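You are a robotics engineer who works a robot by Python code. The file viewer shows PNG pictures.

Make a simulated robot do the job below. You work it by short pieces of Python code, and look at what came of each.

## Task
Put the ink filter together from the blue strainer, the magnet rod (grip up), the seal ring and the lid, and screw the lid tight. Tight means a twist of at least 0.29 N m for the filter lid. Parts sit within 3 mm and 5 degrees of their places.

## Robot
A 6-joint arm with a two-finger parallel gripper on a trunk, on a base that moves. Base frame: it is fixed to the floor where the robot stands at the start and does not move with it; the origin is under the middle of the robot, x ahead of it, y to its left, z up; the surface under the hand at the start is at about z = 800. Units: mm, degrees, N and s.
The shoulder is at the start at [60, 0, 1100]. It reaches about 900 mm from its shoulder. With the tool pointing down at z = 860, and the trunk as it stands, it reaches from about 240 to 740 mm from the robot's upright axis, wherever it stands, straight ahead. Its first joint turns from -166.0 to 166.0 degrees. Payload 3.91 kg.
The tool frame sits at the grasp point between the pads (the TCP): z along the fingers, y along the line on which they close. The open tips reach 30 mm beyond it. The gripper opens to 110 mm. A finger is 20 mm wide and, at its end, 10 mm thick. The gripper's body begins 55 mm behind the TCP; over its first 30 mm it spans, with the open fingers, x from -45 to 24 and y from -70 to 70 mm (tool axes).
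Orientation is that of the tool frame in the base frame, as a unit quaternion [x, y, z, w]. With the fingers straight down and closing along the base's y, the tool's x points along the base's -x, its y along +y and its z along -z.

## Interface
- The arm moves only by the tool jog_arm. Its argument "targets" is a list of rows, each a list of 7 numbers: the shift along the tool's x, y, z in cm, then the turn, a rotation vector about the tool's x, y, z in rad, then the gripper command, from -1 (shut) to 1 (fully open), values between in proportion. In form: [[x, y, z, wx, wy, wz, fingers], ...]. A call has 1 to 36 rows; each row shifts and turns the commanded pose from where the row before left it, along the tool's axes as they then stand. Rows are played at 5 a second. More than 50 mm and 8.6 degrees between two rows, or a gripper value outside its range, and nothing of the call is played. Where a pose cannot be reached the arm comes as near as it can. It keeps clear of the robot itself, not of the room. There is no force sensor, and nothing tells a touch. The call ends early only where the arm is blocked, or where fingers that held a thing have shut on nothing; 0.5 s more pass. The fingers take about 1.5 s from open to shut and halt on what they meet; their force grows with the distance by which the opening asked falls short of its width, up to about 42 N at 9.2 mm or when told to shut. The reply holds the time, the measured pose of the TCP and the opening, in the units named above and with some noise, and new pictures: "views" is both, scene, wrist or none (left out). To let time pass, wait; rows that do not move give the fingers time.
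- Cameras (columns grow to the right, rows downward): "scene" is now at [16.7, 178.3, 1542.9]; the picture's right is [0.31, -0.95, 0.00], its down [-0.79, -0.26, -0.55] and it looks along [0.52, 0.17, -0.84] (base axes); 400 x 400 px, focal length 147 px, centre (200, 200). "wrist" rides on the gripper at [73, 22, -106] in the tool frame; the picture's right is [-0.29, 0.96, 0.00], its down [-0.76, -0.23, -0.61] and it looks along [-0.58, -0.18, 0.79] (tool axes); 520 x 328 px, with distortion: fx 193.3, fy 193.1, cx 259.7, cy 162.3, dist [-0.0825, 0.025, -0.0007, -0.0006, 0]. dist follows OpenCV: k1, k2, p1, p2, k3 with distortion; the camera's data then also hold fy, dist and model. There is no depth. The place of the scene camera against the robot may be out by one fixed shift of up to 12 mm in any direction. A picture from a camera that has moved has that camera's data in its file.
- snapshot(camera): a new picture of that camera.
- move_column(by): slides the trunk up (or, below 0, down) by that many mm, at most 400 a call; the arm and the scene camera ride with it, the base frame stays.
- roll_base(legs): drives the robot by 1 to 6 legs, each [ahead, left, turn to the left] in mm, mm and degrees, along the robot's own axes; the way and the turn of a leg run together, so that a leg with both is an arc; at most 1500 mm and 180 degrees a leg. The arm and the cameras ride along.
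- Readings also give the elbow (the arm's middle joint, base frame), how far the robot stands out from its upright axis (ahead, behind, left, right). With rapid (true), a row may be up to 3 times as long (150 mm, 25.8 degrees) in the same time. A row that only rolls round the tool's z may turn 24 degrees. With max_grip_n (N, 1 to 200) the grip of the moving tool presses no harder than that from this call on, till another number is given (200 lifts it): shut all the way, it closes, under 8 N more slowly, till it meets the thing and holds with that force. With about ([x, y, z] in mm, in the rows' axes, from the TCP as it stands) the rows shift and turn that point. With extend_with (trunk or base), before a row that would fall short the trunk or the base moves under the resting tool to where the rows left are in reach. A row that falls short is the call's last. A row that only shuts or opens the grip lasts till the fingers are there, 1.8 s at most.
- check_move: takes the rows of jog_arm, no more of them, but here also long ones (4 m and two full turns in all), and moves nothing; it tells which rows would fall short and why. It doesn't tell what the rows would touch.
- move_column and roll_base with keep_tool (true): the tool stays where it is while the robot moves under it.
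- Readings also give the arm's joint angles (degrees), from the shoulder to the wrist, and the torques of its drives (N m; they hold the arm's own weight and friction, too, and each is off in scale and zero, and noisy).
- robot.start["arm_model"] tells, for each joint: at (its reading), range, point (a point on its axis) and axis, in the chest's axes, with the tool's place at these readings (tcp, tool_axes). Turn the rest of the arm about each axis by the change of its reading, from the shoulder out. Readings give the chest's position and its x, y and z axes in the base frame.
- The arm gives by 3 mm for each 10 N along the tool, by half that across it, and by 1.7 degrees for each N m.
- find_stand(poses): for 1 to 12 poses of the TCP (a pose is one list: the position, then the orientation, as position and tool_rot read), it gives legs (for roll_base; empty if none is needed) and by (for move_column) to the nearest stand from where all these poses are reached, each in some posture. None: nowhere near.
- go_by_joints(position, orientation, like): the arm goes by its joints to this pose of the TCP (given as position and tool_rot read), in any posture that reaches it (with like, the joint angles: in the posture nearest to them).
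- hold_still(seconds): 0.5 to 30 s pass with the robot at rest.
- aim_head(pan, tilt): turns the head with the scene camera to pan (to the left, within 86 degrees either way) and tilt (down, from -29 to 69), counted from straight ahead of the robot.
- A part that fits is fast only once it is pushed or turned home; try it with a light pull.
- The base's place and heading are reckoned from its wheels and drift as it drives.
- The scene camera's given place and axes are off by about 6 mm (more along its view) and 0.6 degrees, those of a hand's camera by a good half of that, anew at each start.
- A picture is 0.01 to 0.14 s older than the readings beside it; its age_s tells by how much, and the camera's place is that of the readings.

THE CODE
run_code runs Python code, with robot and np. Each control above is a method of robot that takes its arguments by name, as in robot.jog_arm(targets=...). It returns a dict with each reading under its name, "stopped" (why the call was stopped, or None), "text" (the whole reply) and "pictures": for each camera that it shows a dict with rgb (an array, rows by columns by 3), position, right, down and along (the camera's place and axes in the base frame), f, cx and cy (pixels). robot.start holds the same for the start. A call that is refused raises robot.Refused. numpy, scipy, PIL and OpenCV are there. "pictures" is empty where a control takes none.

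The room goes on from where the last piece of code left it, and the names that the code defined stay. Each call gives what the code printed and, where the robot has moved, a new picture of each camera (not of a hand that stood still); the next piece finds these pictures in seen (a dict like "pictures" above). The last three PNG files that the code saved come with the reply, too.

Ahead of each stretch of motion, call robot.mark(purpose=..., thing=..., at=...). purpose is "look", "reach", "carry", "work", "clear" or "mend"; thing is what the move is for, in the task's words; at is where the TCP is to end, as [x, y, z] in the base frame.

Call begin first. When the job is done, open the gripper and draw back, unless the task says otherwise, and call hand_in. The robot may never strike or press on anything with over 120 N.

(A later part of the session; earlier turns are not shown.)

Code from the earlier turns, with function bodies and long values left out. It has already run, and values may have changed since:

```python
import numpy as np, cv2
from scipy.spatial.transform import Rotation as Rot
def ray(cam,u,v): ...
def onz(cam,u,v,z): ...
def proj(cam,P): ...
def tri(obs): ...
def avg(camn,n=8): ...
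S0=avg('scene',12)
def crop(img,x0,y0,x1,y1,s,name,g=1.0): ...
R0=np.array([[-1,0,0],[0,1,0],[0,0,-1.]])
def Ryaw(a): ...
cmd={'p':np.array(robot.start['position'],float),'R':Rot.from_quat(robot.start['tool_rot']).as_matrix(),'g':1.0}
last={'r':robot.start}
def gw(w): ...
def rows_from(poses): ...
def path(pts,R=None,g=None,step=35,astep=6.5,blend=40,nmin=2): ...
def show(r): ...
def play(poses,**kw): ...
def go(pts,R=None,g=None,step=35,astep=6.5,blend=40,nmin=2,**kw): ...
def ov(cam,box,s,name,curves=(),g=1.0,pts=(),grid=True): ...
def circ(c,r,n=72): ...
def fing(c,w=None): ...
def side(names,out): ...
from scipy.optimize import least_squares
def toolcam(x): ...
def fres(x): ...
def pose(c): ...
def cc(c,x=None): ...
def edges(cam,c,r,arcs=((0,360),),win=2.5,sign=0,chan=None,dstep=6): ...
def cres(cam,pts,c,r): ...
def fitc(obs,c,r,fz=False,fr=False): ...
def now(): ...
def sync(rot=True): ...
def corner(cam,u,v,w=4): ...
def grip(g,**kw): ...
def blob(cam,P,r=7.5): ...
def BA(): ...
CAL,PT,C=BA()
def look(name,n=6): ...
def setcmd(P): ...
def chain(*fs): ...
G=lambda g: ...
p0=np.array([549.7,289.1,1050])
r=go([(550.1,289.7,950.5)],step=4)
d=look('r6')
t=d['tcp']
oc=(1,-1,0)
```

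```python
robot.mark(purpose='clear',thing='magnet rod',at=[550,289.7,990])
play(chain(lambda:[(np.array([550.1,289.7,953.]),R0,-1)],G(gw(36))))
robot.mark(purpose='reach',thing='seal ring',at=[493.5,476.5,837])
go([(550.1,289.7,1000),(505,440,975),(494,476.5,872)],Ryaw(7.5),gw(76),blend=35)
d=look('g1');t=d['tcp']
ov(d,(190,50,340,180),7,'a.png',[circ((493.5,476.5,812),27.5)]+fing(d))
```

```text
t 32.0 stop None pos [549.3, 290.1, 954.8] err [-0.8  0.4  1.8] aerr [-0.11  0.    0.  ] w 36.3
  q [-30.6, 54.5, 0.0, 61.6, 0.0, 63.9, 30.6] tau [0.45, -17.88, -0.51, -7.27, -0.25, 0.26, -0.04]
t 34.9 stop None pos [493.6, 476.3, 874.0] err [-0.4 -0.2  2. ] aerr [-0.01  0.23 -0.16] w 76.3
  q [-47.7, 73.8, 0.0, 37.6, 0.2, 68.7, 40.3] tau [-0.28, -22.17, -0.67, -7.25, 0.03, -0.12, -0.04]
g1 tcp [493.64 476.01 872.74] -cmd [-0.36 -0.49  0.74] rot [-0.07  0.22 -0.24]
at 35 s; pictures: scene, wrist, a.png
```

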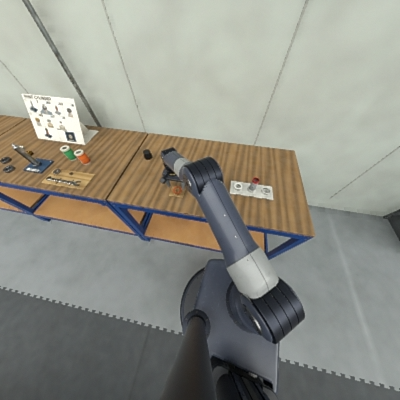

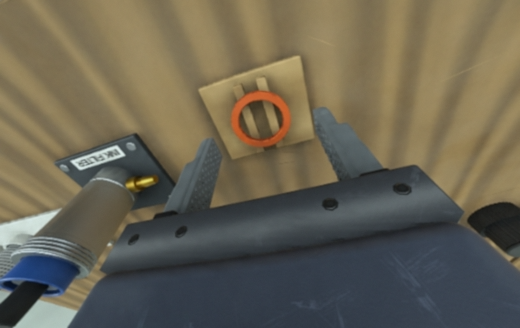

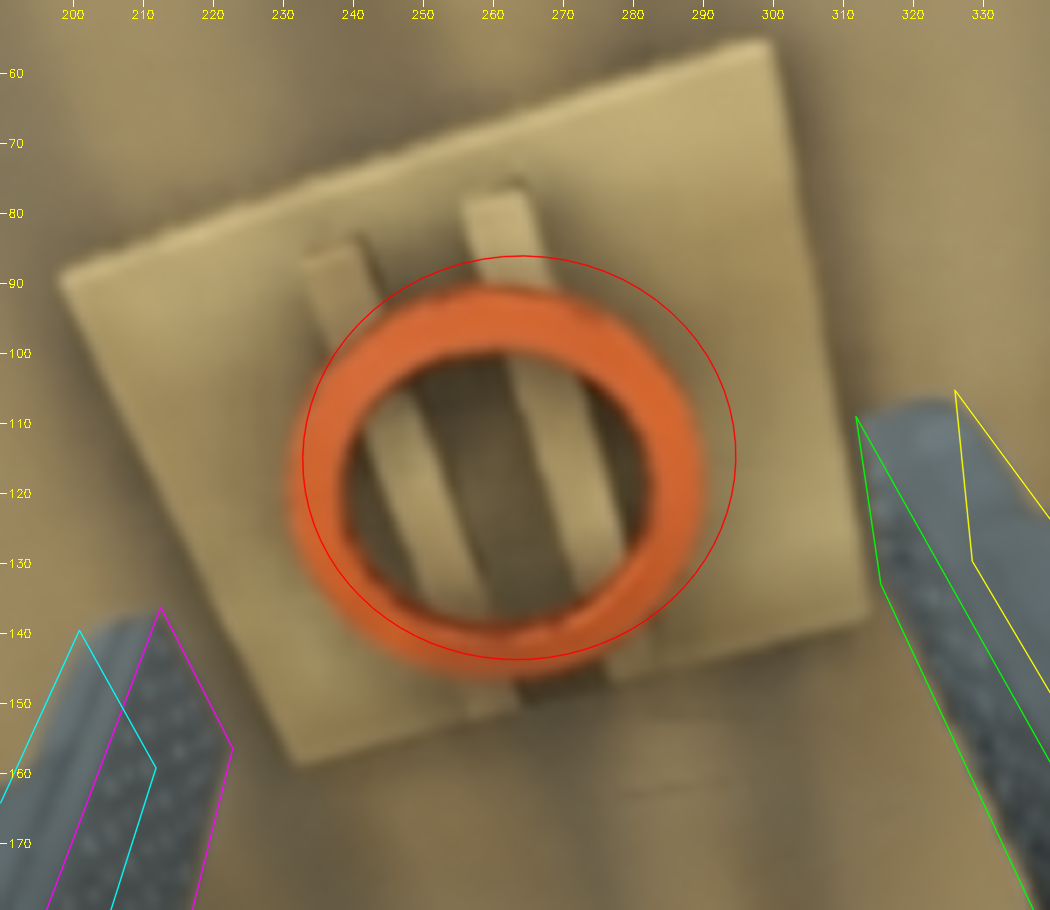

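```python
c0=np.array([496,473,815.])
obs=[(C['g1'],edges(C['g1'],c0,26,((-85,60),),3,-1,oc))]+[(C[k],edges(C[k],c0,26,((-10,70),),3,-1,oc,3)) for k in('r3','r4','r5','r6','w5','w6','w7')]
xo=fitc(obs,c0,26)
obs=[(C['g1'],edges(C['g1'],c0,19.5,((95,240),),3,1,(1,0,0)))]
xi=fitc(obs,xo[:3],19.5,fz=True)
e_on=edges(d,xo[:3]-[0,0,3],26,((95,240),),3,-1,oc);e_if=edges(d,xo[:3]-[0,0,3],19.5,((-85,60),),3,1,oc);e_of=edges(d,xo[:3],26,((-85,60),),3,-1,oc);e_in=edges(d,xo[:3],19.5,((95,240),),3,1,oc)
oth=[(C[k],edges(C[k],c0,26,((-10,70),),3,-1,oc,3),edges(C[k],c0-[0,0,3],19.5,((-10,70),),3,1,oc,3)) for k in('r3','r4','r5','r6','w5','w6','w7')]
def f(x):
    c=x[:3];cb=c-[0,0,x[5]]
    return np.r_[cres(d,e_of,c,x[3]),cres(d,e_on,cb,x[3]),cres(d,e_in,c,x[4]),cres(d,e_if,cb,x[4]),np.concatenate([np.r_[cres(k,p,c,x[3]),cres(k,q,cb,x[4])]*.5 for k,p,q in oth])]
s=least_squares(f,[*c0,26,19.5,3]);RG=s.x;print(RG.round(2),np.sqrt(np.mean(s.fun**2)))
print('board',tri([(C['r3'],346.6,37),(C['r6'],380,44.7),(d,231.8,159.3)]),'rail',tri([(C['r3'],382.3,17.3),(C['r6'],434.3,17.6),(d,276.5,147.3)]))
ov(d,(190,50,340,180),7,'a.png',[circ(RG[:3],RG[3]),circ(RG[:3],RG[4]),circ(RG[:3]-[0,0,RG[5]],RG[3])])
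hc=np.array([549.5,289.9,0])
ov(d,(0,200,130,328),8,'b.png',[circ(hc+[0,0,906],26.15),circ(hc+[0,0,921],18.8),circ(hc+[0,0,894],26.15)],g=.8)
ov(d,(455,190,520,275),12,'c.png',g=.5)
```

```text
fit [494.69 473.3  817.46  25.5 ] rms 0.32 n 162
fit [494.1  473.32 817.46  19.56] rms 0.17 n 25
[494.2  473.38 817.22  25.99  19.31   2.67] 0.17971373656886644
board (array([539.2, 434.6, 804.1]), [0.6, 0.6, 0.1]) rail (array([526.4, 484.2, 812.5]), [0.8, 0.7, 0.1])
at 35 s; pictures: a.png, b.png, c.png
```

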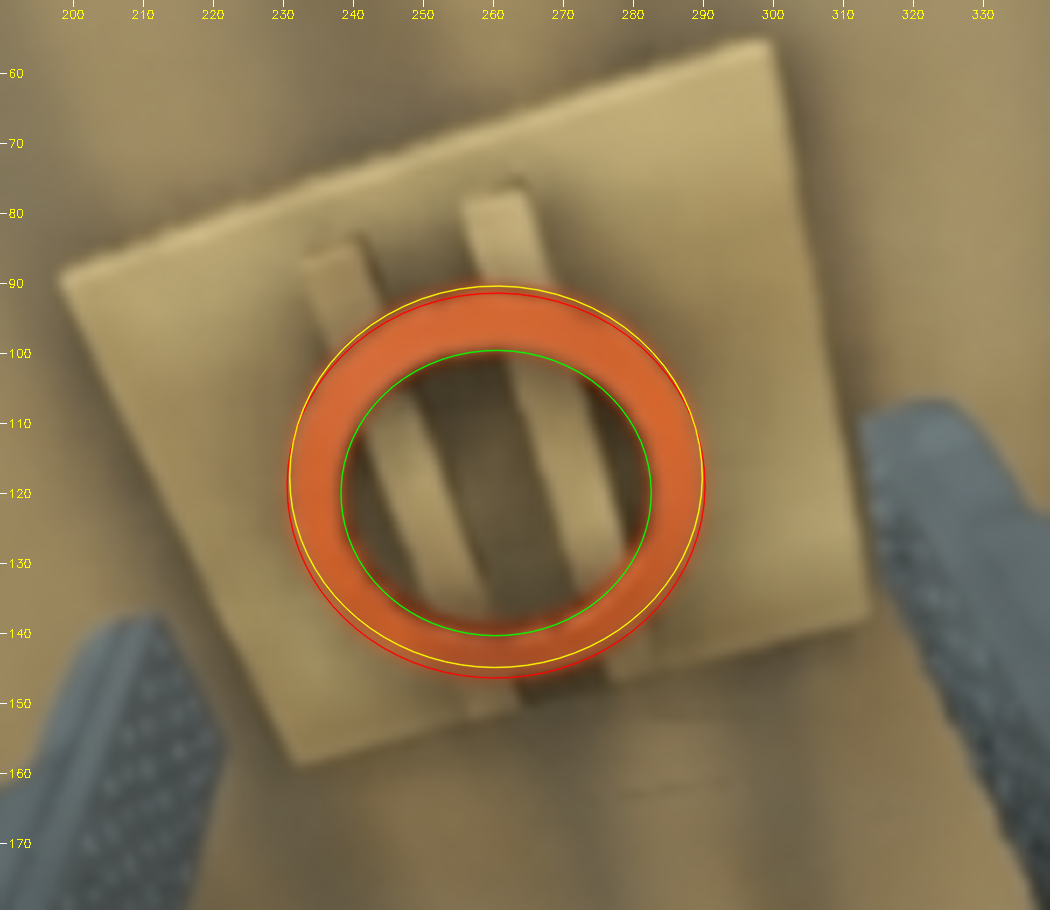

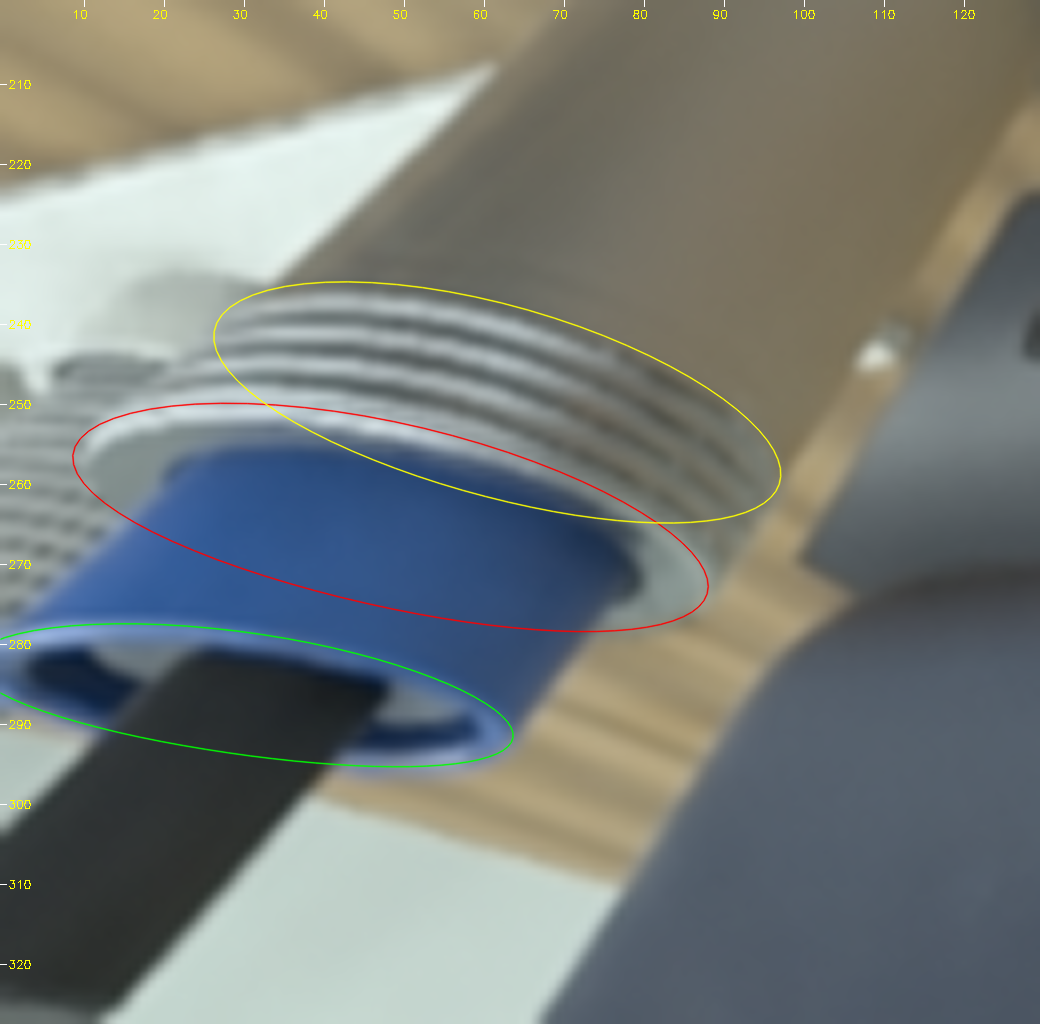

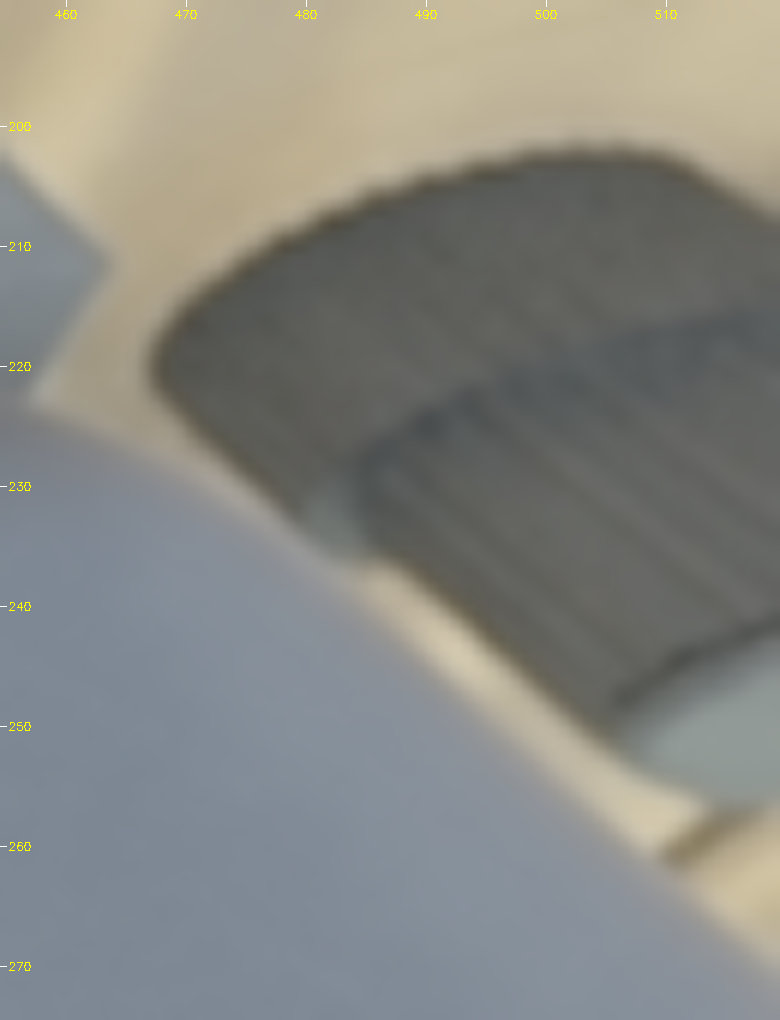

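```python
robot.mark(purpose='reach',thing='seal ring',at=[494.2,473.4,841])
play(chain(lambda:path([(494.5,473.8,840.3)],g=gw(66),step=14),G(-1.0)),max_grip_n=14)
d=look('g2');t=d['tcp']
def ringfit(d,c0):
    c0=np.array(c0,float);cb=c0-[0,0,2.7]
    A=edges(d,c0,26,((-50,60),),2.5,-1,oc);B=edges(d,cb,26,((130,240),),2.5,-1,oc);E=edges(d,c0,19.3,((100,260),),2.5,1,oc);F=edges(d,cb,19.3,((-80,60),),2.5,1,oc)
    f=lambda c:np.r_[cres(d,A,c,RG[3]),cres(d,B,c-[0,0,2.7],RG[3]),cres(d,E,c,RG[4]),cres(d,F,c-[0,0,2.7],RG[4])]
    s=least_squares(f,c0,loss='soft_l1',f_scale=.4);print('ring',s.x.round(2),'rel',(s.x-d['tcp']).round(2),np.sqrt(np.mean(s.fun**2)).round(2));return s.x
x=ringfit(d,RG[:3])
ov(d,(195,70,335,190),7,'a.png',[circ(x,RG[3]),circ(x,RG[4])]+fing(d))
```

```text
t 37.4 stop None pos [492.5, 473.8, 843.2] err [-2.   0.   2.9] aerr [ 0.11  0.01 -0.16] w 51.1
  q [-47.5, 76.3, 0.0, 38.3, 0.1, 65.3, 40.2] tau [-0.2, -21.79, -0.46, -7.53, 0.04, -0.06, -0.06]
g2 tcp [493.53 473.02 841.87] -cmd [-0.97 -0.78  1.57] rot [ 0.02 -0.08 -0.2 ]
ring [494.03 472.96 817.63] rel [  0.5   -0.07 -24.24] 0.19
at 37 s; pictures: scene, wrist, a.png
```

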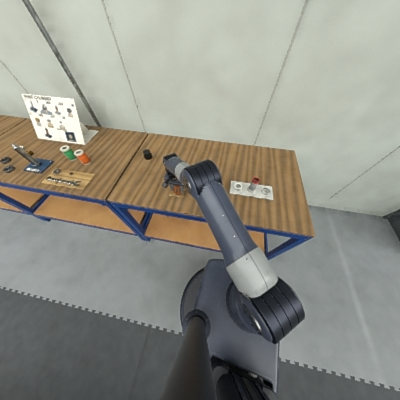

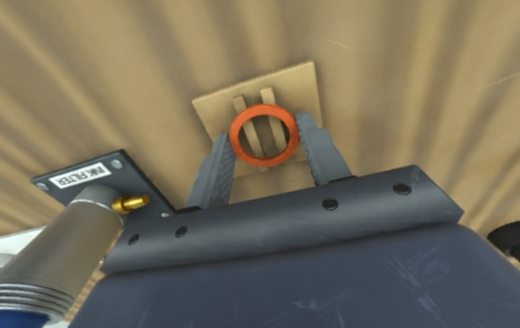

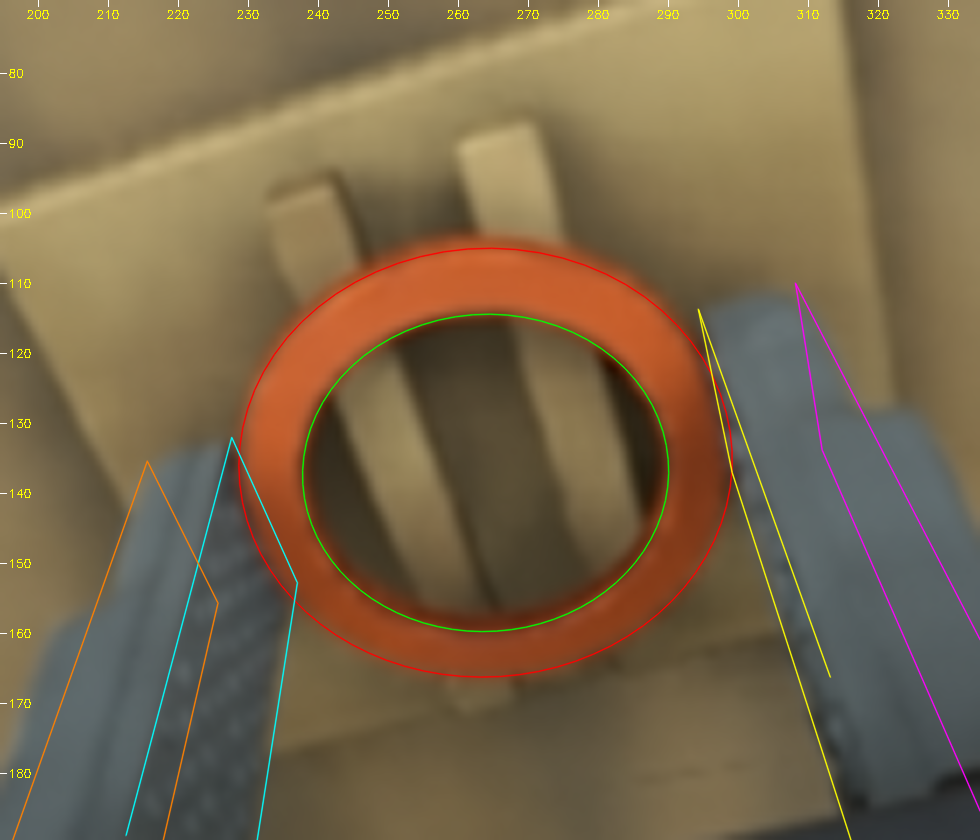

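```python
robot.mark(purpose='carry',thing='seal ring',at=[549.3,289.8,936])
go([(494.5,473.8,900),(515,400,1000),(549.6,289.8,1005),(549.6,289.8,976)],blend=45)
d=look('g3');t=d['tcp']
x=ringfit(d,t+[.5,0,-24.2])
ov(d,(195,70,335,190),7,'a.png',[circ(x,RG[3]),circ(x,RG[4]),circ((549.6,289.8,921),18.7),circ((549.4,289.9,906),26.15)])
```

```text
t 40.3 stop None pos [547.7, 288.8, 977.2] err [-1.9 -1.   1.2] aerr [ 0.11  0.01 -0.16] w 51.1
  q [-30.6, 52.5, 0.0, 61.1, 0.1, 66.3, 23.3] tau [-0.96, -18.83, -0.67, -7.36, -0.13, -0.08, 0.03]
g3 tcp [548.59 287.8  976.29] -cmd [-1.01 -2.    0.29] rot [-0.03  0.07 -0.3 ]
ring [549.05 287.66 951.79] rel [  0.47  -0.14 -24.49] 0.24
at 40 s; pictures: scene, wrist, a.png
```

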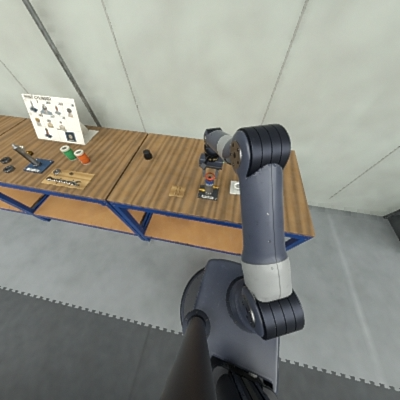

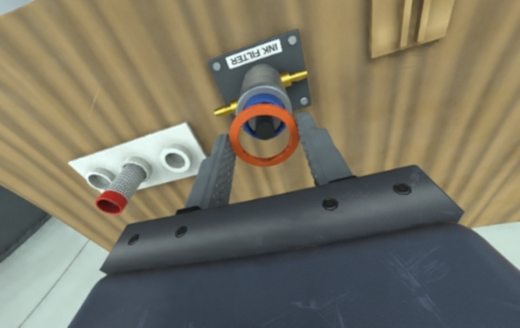

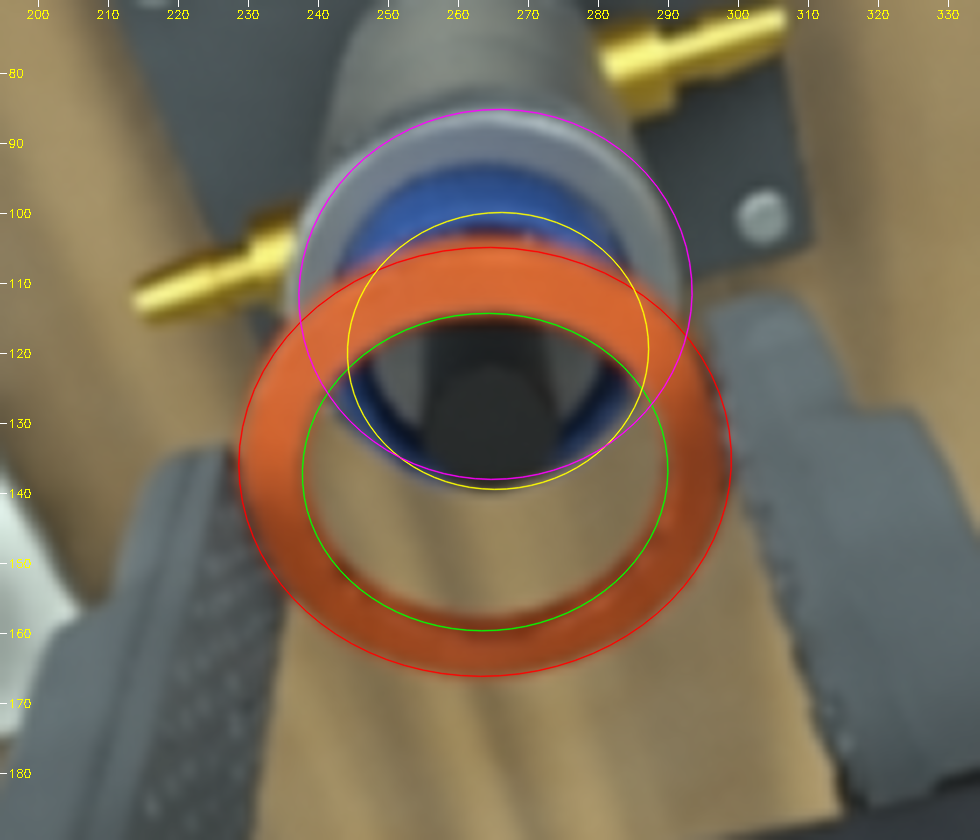

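```python
e=edges(d,(549.4,288.5,906),26.15,((85,255),),2,-1);x1=fitc([(d,e)],(549.4,288.5,906),26.15,fz=True,fr=True)
print([ (onz(d,*blob(d,PT[n]),PT[n][2])-PT[n]).round(2) for n in('S1','S2','S3')])
dxy=np.clip(x1[:2]-x[:2],-1,1);print(dxy)
go([(*(cmd['p'][:2]+dxy*.7),952.5)],step=12)
d=look('g4');t=d['tcp']
x=t+[.47,-.14,-24.4]
print([ (onz(d,*blob(d,PT[n]),PT[n][2])-PT[n]).round(2) for n in('S1','S2','S3')])
e=edges(d,x1[:3],26.15,((110,230),),2.5,-1);x1=fitc([(d,e)],x1[:3],26.15,fz=True,fr=True);print(x1[:2]-x[:2])
ov(d,(215,80,315,175),10,'a.png',[circ(x,RG[3]),circ(x,RG[4]),circ((*x1[:2],921),18.7),circ(x1[:3],26.15)])
ov(d,(215,80,315,175),10,'b.png')
```

```text
fit [548.99 288.38 906.    26.15] rms 0.27 n 27
[array([-0.41, -1.57,  0.  ]), array([-0.38, -1.51,  0.  ]), array([-0.61, -1.78,  0.  ])]
[-0.06310323  0.71508714]
t 41.4 stop None pos [547.1, 291.9, 954.9] err [-2.5  1.6  2.4] aerr [ 0.    0.   -0.16] w 51.1
  q [-30.7, 54.5, 0.0, 61.8, 0.1, 63.7, 23.4] tau [-0.26, -18.89, -0.73, -7.07, 0.01, -0.06, -0.05]
g4 tcp [547.71 290.19 953.47] -cmd [-1.84 -0.11  0.97] rot [-0.03  0.02 -0.4 ]
[array([-1.25, -0.43,  0.  ]), array([-1.13, -0.33,  0.  ]), array([-0.93, -0.74,  0.  ])]
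fit [548.32 289.71 906.    26.15] rms 0.21 n 19
[ 0.1338672  -0.34006906]
at 41 s; pictures: scene, wrist, a.png, b.png
```

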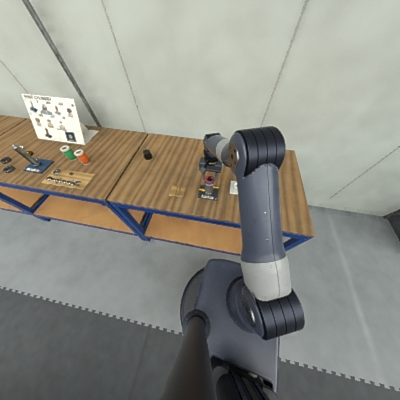

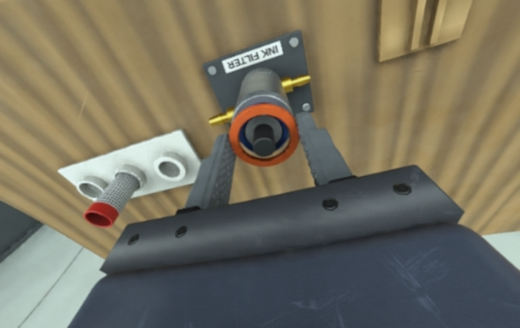

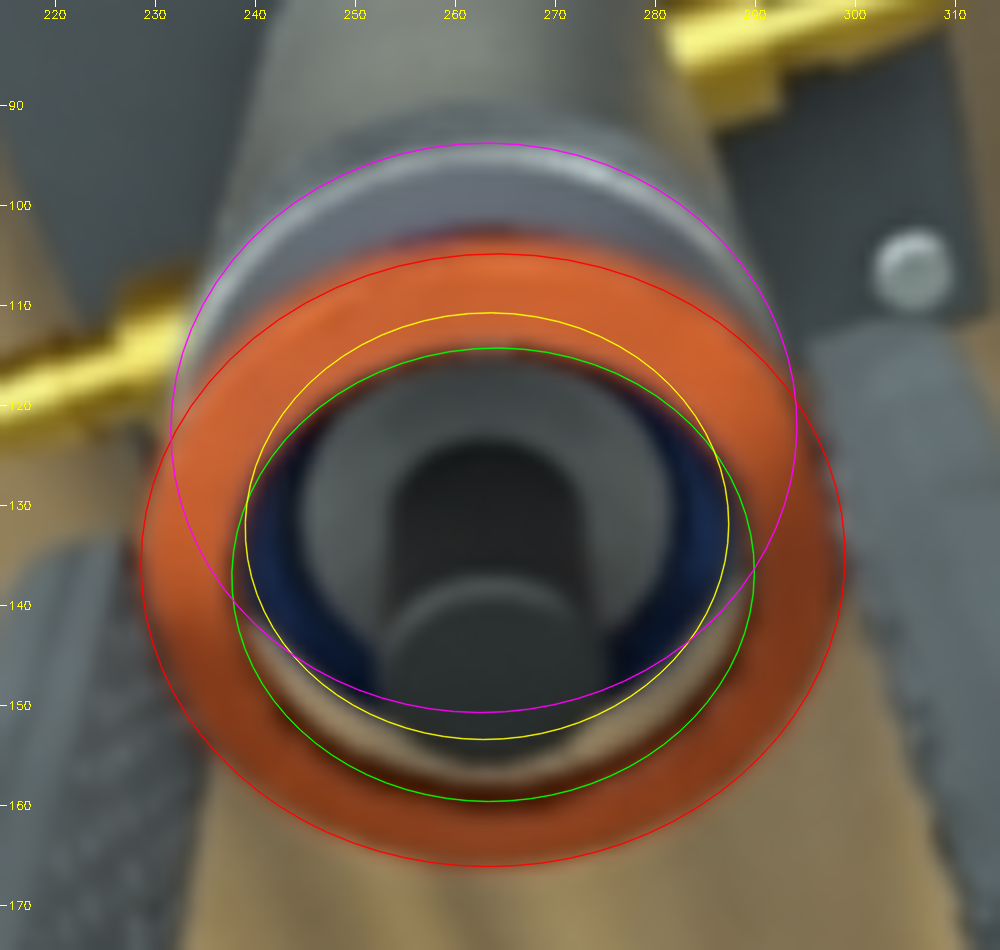

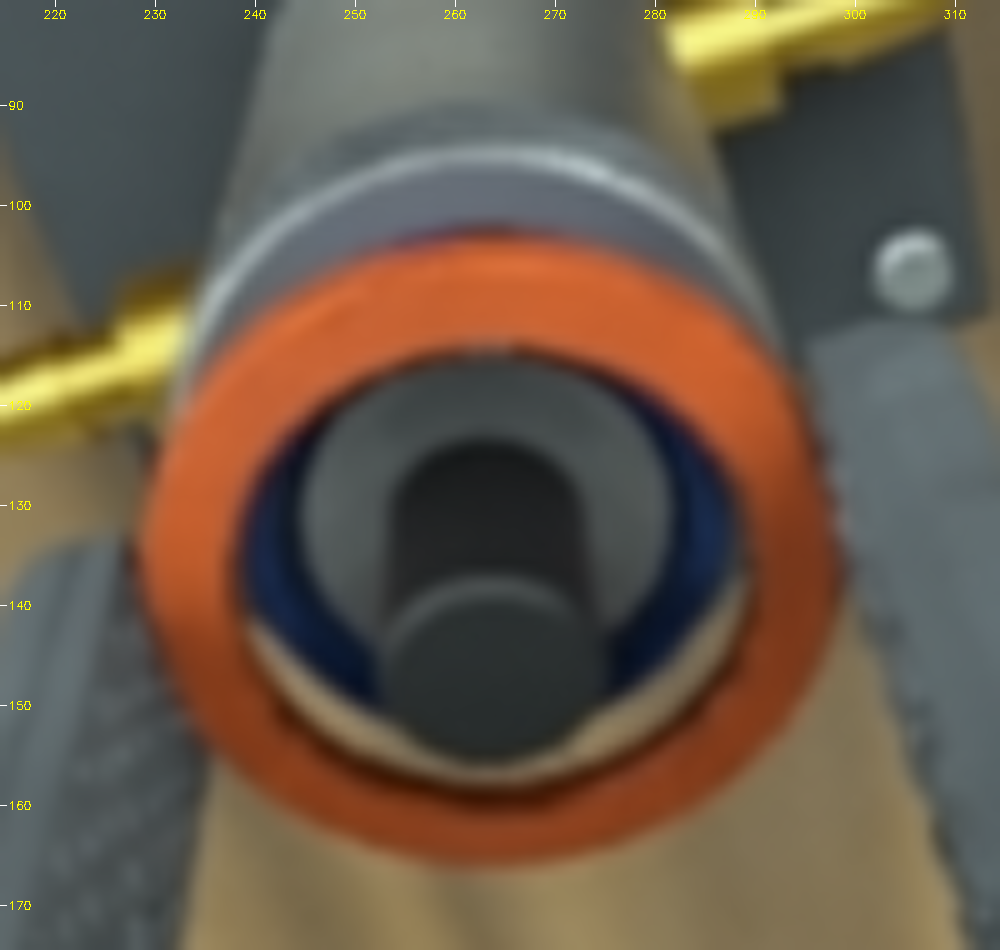

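```python
xy=cmd['p'][:2]+[-.1,-.2]
r=go([(*xy,941.5)],step=4)
d=look('g5',4);t=d['tcp'];x=ringfit(d,t+[.47,-.14,-24.4])
ov(d,(215,80,315,175),10,'a.png',[circ(t+[.47,-.14,-24.4],RG[3])])
if np.linalg.norm(x-t-[.47,-.14,-24.4])<1.2 and r['joint torques'][1]<-17:
    r=go([(*xy,934.5)],step=4)
    d=look('g6');t=d['tcp'];x=ringfit(d,t+[.47,-.14,-24.4])
    ov(d,(215,80,315,175),10,'b.png',[circ(t+[.47,-.14,-24.4],RG[3])])
```

```text
t 42.5 stop None pos [548.3, 290.6, 942.4] err [-1.2  0.5  0.9] aerr [-0.01  0.11 -0.16] w 51.1
  q [-30.7, 55.5, 0.0, 62.2, 0.1, 62.2, 23.4] tau [-0.38, -18.65, -0.53, -7.33, -0.04, -0.07, -0.03]
g5 tcp [548.14 289.42 941.11] -cmd [-1.31 -0.68 -0.39] rot [-0.06 -0.04 -0.22]
ring [548.67 289.3  916.85] rel [  0.53  -0.12 -24.25] 0.38
t 43.3 stop None pos [549.2, 289.8, 939.1] err [-0.3 -0.3  4.6] aerr [ 0.01 -0.11 -0.16] w 51.1
  q [-30.6, 55.8, 0.0, 62.1, 0.0, 61.8, 23.4] tau [-0.29, -13.71, -0.52, -4.13, -0.14, 0.01, 0.08]
g6 tcp [549.84 289.96 938.49] -cmd [ 0.38 -0.14  3.99] rot [ 0.05 -0.25 -0.24]
Traceback (most recent call last):
  File "code34", line 8, in <module>
    d=look('g6');t=d['tcp'];x=ringfit(d,t+[.47,-.14,-24.4])
                              ~~~~~~~^^^^^^^^^^^^^^^^^^^^^^
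  File "code31", line 9, in ringfit
    s=least_squares(f,c0,loss='soft_l1',f_scale=.4);print('ring',s.x.round(2),'rel',(s.x-d['tcp']).round(2),np.sqrt(np.mean(s.fun**2)).round(2));return s.x
  File "code31", line 8, in <lambda>
    f=lambda c:np.r_[cres(d,A,c,RG[3]),cres(d,B,c-[0,0,2.7],RG[3]),cres(d,E,c,RG[4]),cres(d,F,c-[0,0,2.7],RG[4])]
                                                                                     ~~~~^^^^^^^^^^^^^^^^^^^^^^^
  File "code8", line 20, in cres
    P=np.array([onz(cam,u,v,c[2]) for u,v in pts]);e=P-c;e/=np.linalg.norm(e,axis=1)[:,None]
                                                     ~^~
ValueError: operands could not be broadcast together with shapes (0,) (3,)
at 43 s; pictures: scene, wrist, a.png
```

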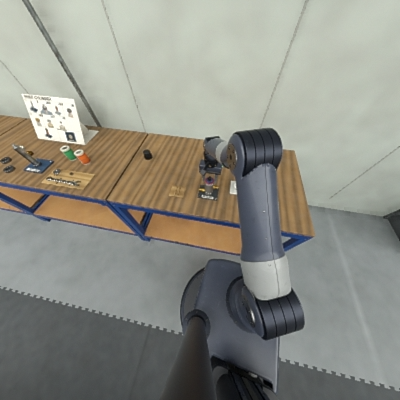

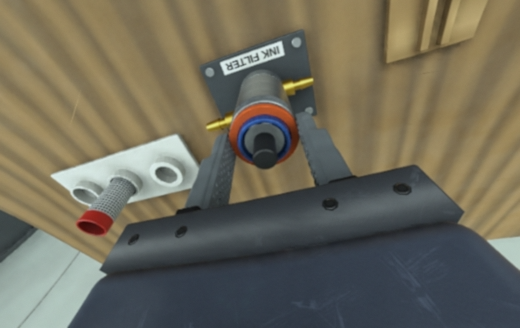

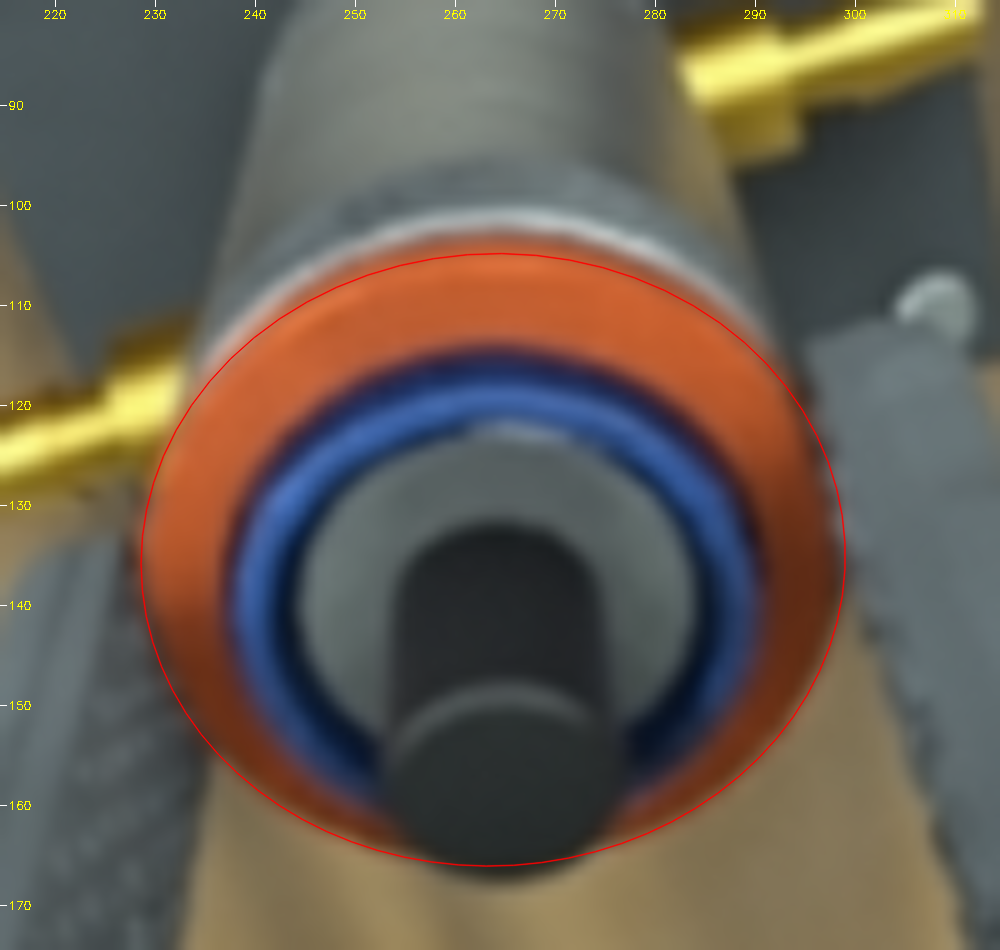

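```python
d=C['g6'];t=d['tcp']
off=np.mean([(onz(d,*blob(d,PT[n]),PT[n][2])-PT[n]) for n in('S1','S2')],0);print(off)
hc=np.array([549.4,290,0])+off
ov(d,(215,80,315,175),10,'a.png',[circ(t+[.47,-.14,-24.4],RG[3]),circ(hc+[0,0,906],26.15),circ(hc+[0,0,921],16.6),circ(hc+[0,0,941],8)])
ov(d,(215,80,315,175),10,'b.png')
```

```text
[ 0.58948262 -0.00633239  0.        ]
at 43 s; pictures: a.png, b.png
```

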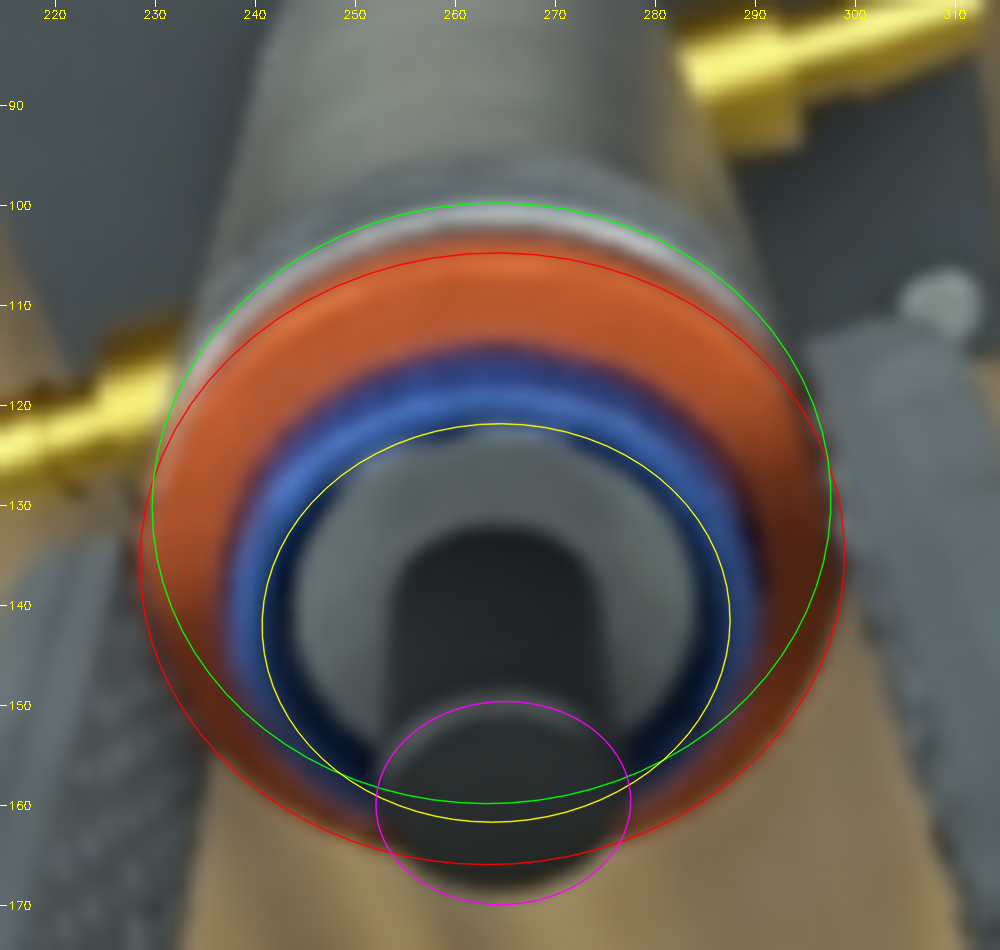

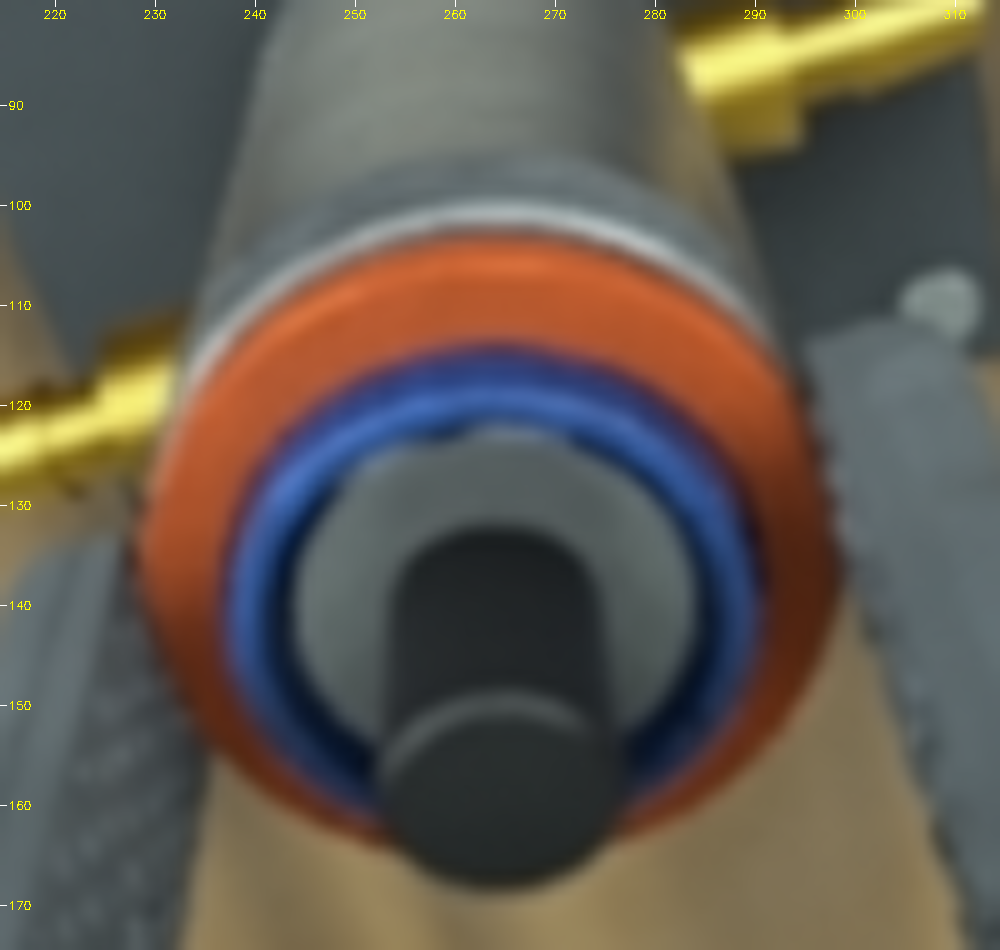

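```python
robot.mark(purpose='clear',thing='seal ring',at=[549.4,290,939])
play(chain(lambda:[(np.array([*xy,938.3]),cmd['R'],-1)],G(gw(72))))
d=look('g7');t=d['tcp']
off=np.mean([(onz(d,*blob(d,PT[n]),PT[n][2])-PT[n]) for n in('S1','S2')],0);print(off)
hc=np.array([549.4,290,0])+off
ov(d,(215,80,315,175),10,'a.png',[circ(hc+[0,0,910],RG[3]),circ(hc+[0,0,906],26.15),circ(hc+[0,0,921],16.6),circ(hc+[0,0,941],8),circ(hc+[0,0,910],RG[4])])
ov(d,(215,80,315,175),10,'b.png')
```

```text
t 44.0 stop None pos [548.9, 290.4, 939.8] err [-0.6  0.3  1.5] aerr [-0.11 -0.01 -0.16] w 72.2
  q [-30.8, 55.8, 0.0, 62.2, -0.1, 61.9, 23.5] tau [-0.11, -18.58, -0.33, -7.43, -0.03, 0.06, -0.05]
g7 tcp [549.65 290.3  938.47] -cmd [0.19 0.2  0.17] rot [-0.08 -0.21 -0.24]
[ 1.01437691 -0.5629831   0.        ]
at 44 s; pictures: scene, wrist, a.png, b.png
```

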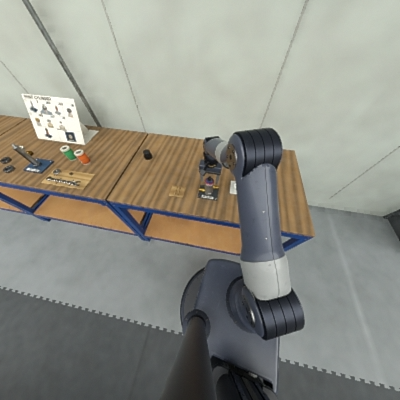

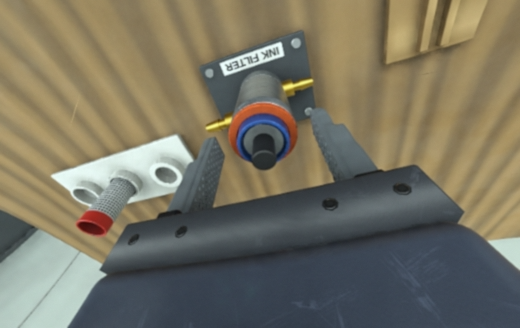

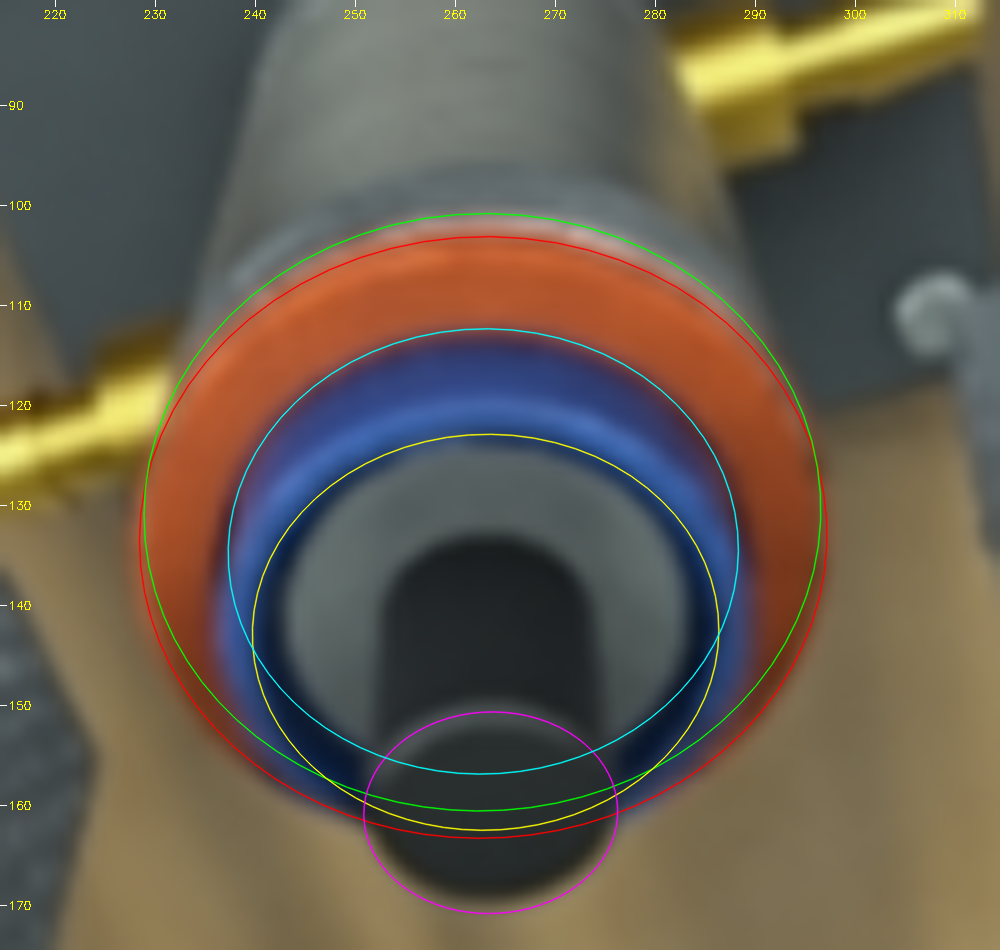

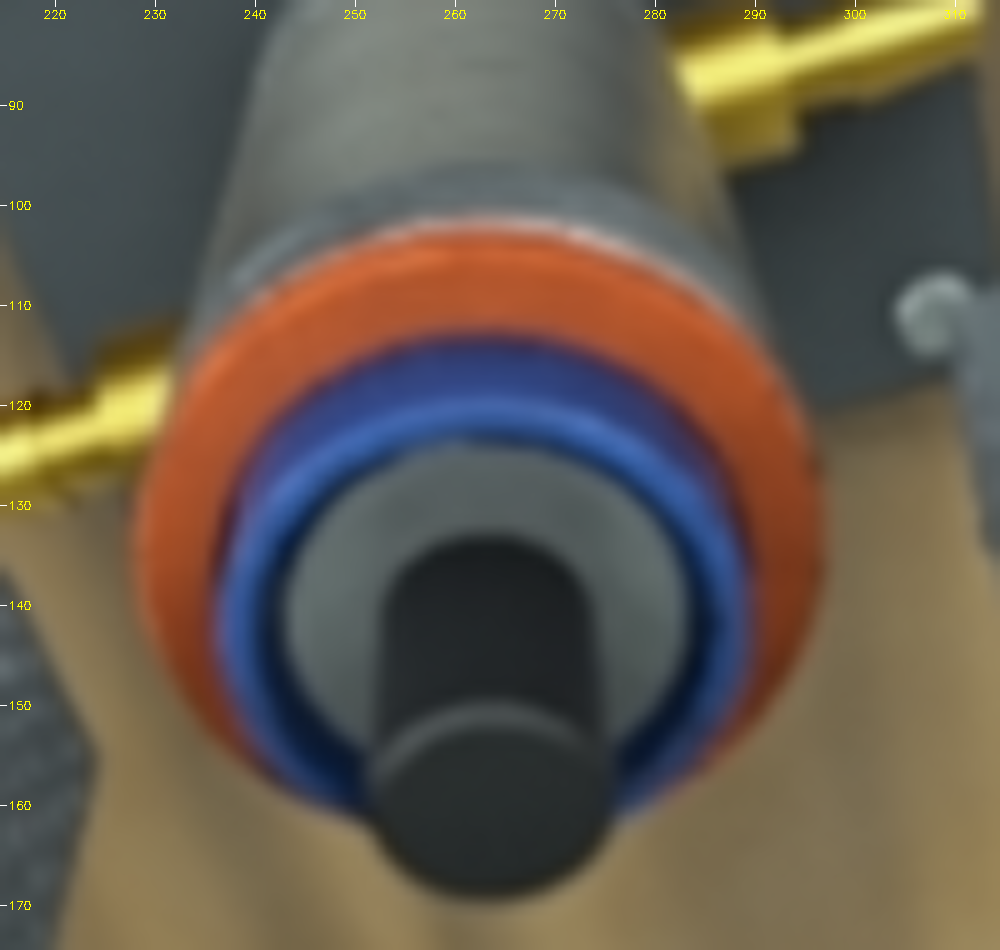

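```python
g1=C['g1'];g2=C['g2']
pb=[(467,220),(468.3,215.5),(472,212),(478,208.3),(485,205.3),(492,203.3),(500,201.8),(506,201.5),(511,202.3)]
for z in(794,797,800,803):
    P=onz(g1,492,214,z);fitc([(g1,pb)],P,30,fz=True);print('   scene',onz(S0,130+362/20-.5,140+333/20-.5,z).round(1))
# scene camera correction from known points
kp=[((549.4,290,906),(160+690/14-.5,165+232/14-.5)),((494.2,473.4,816),(160+241/14-.5,165+356/14-.5)),((668.3,-43,896),(220+709/14-.5,165+241/14-.5)),((655.6,41.5,896),(220+499/14-.5,165+209/14-.5)),((587,163,802),(220+133/14-.5,165+393/14-.5)),((623,-94.4,802),(220+744/14-.5,165+490/14-.5))]
def sc(x):
    o=dict(S0);M=Rot.from_rotvec(np.radians(x[3:])).as_matrix();o['position']=S0['position']+x[:3]
    for n in('right','down','along'):o[n]=M@S0[n]
    return o
s=least_squares(lambda x:np.r_[np.concatenate([(proj(sc(x),p)[0]-u)/.3 for p,u in kp]),x[:3]/9,x[3:]/.6],np.zeros(6));print(s.x.round(2),s.fun.round(1));S1=sc(s.x)
print(onz(S1,130+362/20-.5,140+333/20-.5,798).round(1),[onz(S1,130+327/20-.5,140+235/20-.5,z).round(1) for z in(850,860)])
for uv in [(313,237),(108,201),(200,217.5)]: P=onz(S1,*uv,798);print(P.round(),P[:2]@[np.cos(.131),np.sin(.131)])
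for uv,z in [((60+355/4,110+523/4),0),((60+797/4,110+612/4),0)]: P=onz(S1,*uv,z);print('foot',P.round(),P[:2]@[np.cos(.131),np.sin(.131)])
for k,uvs in(('w4',[(1,95),(122,1)]),('w0',[(185,92),(360,2)])):
    for uv in uvs:P=onz(C[k],*uv,798);print(k,P.round(),P[:2]@[np.cos(.131),np.sin(.131)])
ov(g2,(470,210,520,275),12,'c.png',g=.5)
print(last['r']['text'])
for rr in(720,735,745,755):
    P=np.array([60+(rr-60)*np.cos(.5),(rr-60)*np.sin(.5),865]);print(rr,robot.check_move(targets=rows_from([(P,cmd['R'],.5)]))['text'])
```

```text
fit [718.6  807.13 794.    29.15] rms 0.21 n 9
   scene [733.9 832.8 794. ]
fit [713.61 801.71 797.    28.66] rms 0.21 n 9
   scene [731.  830.2 797. ]
fit [708.63 796.3  800.    28.17] rms 0.21 n 9
   scene [728.2 827.6 800. ]
fit [703.64 790.88 803.    27.68] rms 0.21 n 9
   scene [725.3 824.9 803. ]
[ 2.65 -7.82 -4.08 -0.42 -0.12  0.12] [-0.1  0.2  0.  -0.1  0.8 -0.5  0.1  0.4  0.5  0.7 -1.2 -0.7  0.3 -0.9
 -0.5 -0.7 -0.2  0.2]
[726.1 811.2 798. ] [array([718.3, 803.9, 850. ]), array([708.2, 794.7, 860. ])]
[ 451. -311.  798.] 406.5643255731503
[298. 835. 798.] 404.85042108442724
[370. 281. 798.] 403.58321009648523
foot [317. 827.   0.] 421.9878105113213
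foot [ 464. -306.    0.] 420.3551956657133
w4 [ 456. -236.  798.] 420.90083141978175
w4 [411.  77. 798.] 417.1935717320729
w0 [ 462. -311.  798.] 417.48249686788995
w0 [404.  85. 798.] 411.91747104408967
time_s: 44.0
position: [548.9, 290.4, 939.8]
tool_rot: [-0.064, 0.998, -0.001, 0.0]
grip_width: 72.2
joint angles: [-30.8, 55.8, 0.0, 62.2, -0.1, 61.9, 23.5]
joint torques: [-0.11, -18.58, -0.33, -7.43, -0.03, 0.06, -0.05]
elbow: [304.4, 142.6, 1330.3]
joints allow a turn about the tool's z of: [150.0, -190.0]
trunk travel left (down, up): [-540.0, 50.0]
robot x, y, heading: [-1.9, 1.7, 0.2]
stands out: [603.0, 296.0, 350.0, 296.0]
chest position: [1.7, 0.7, 1099.8]
chest axes: [[1.0, 0.0, -0.001], [0.0, 1.0, -0.0012], [0.001, 0.0012, 1.0]]
head pan, tilt: [18.3, 56.8]
720 every row is in reach
735 every row is in reach
745 every row is in reach
755 every row is in reach
at 44 s; pictures: scene, wrist, c.png
```

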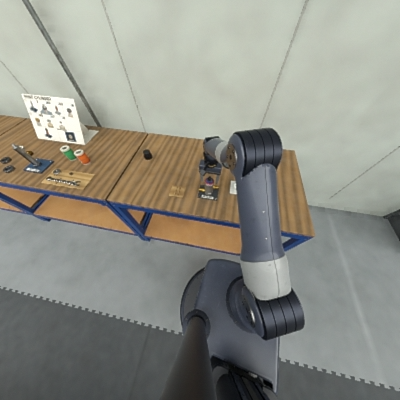

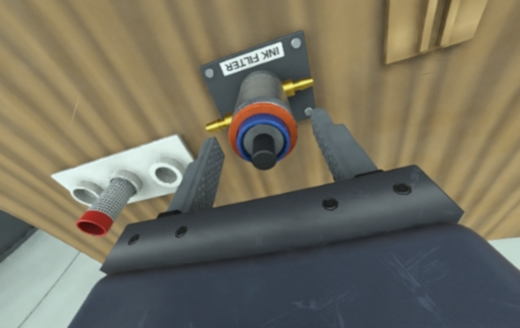

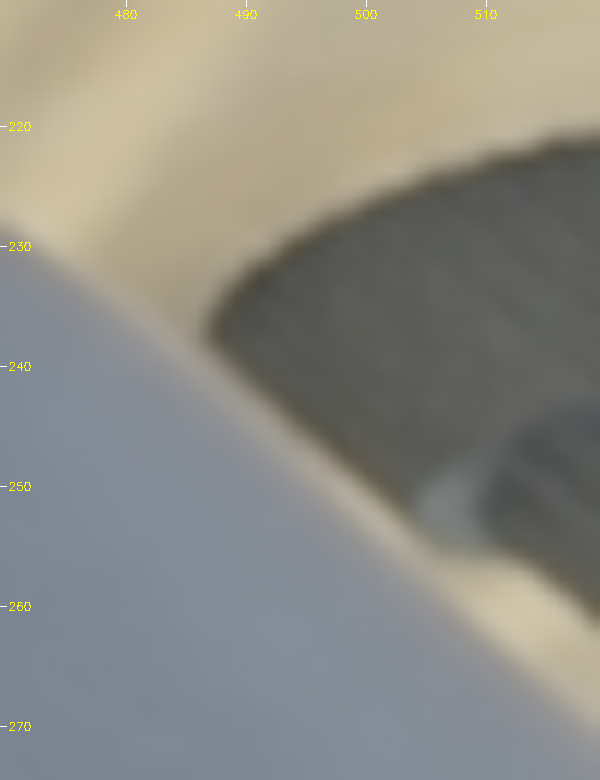

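```python
robot.mark(purpose='reach',thing='lid',at=[720,807,865])
P=path([(549.4,290,1005),(657,167,1005)],Ryaw(128),gw(80),blend=25,astep=8.3)
print(len(P),robot.check_move(targets=rows_from(P))['text'])
play(P)
d=look('m1')
ov(d,(0,0,520,328),2,'a.png',[circ(PT[k],5) for k in PT]+[circ((549.4,290,910),26)],grid=False)
```

```text
20 every row is in reach
t 48.4 stop None pos [657.0, 167.9, 1007.3] err [0.  0.9 2.3] aerr [ 0.11 -0.31 -0.21] w 79.9
  q [-15.6, 58.8, 0.0, 43.8, 0.1, 77.2, -112.2] tau [-0.51, -20.27, -0.48, -7.95, -0.11, -0.15, 0.04]
m1 tcp [ 656.96  168.51 1005.71] -cmd [-0.04  1.51  0.71] rot [ 0.14 -0.22 -0.22]
at 48 s; pictures: scene, wrist, a.png
```

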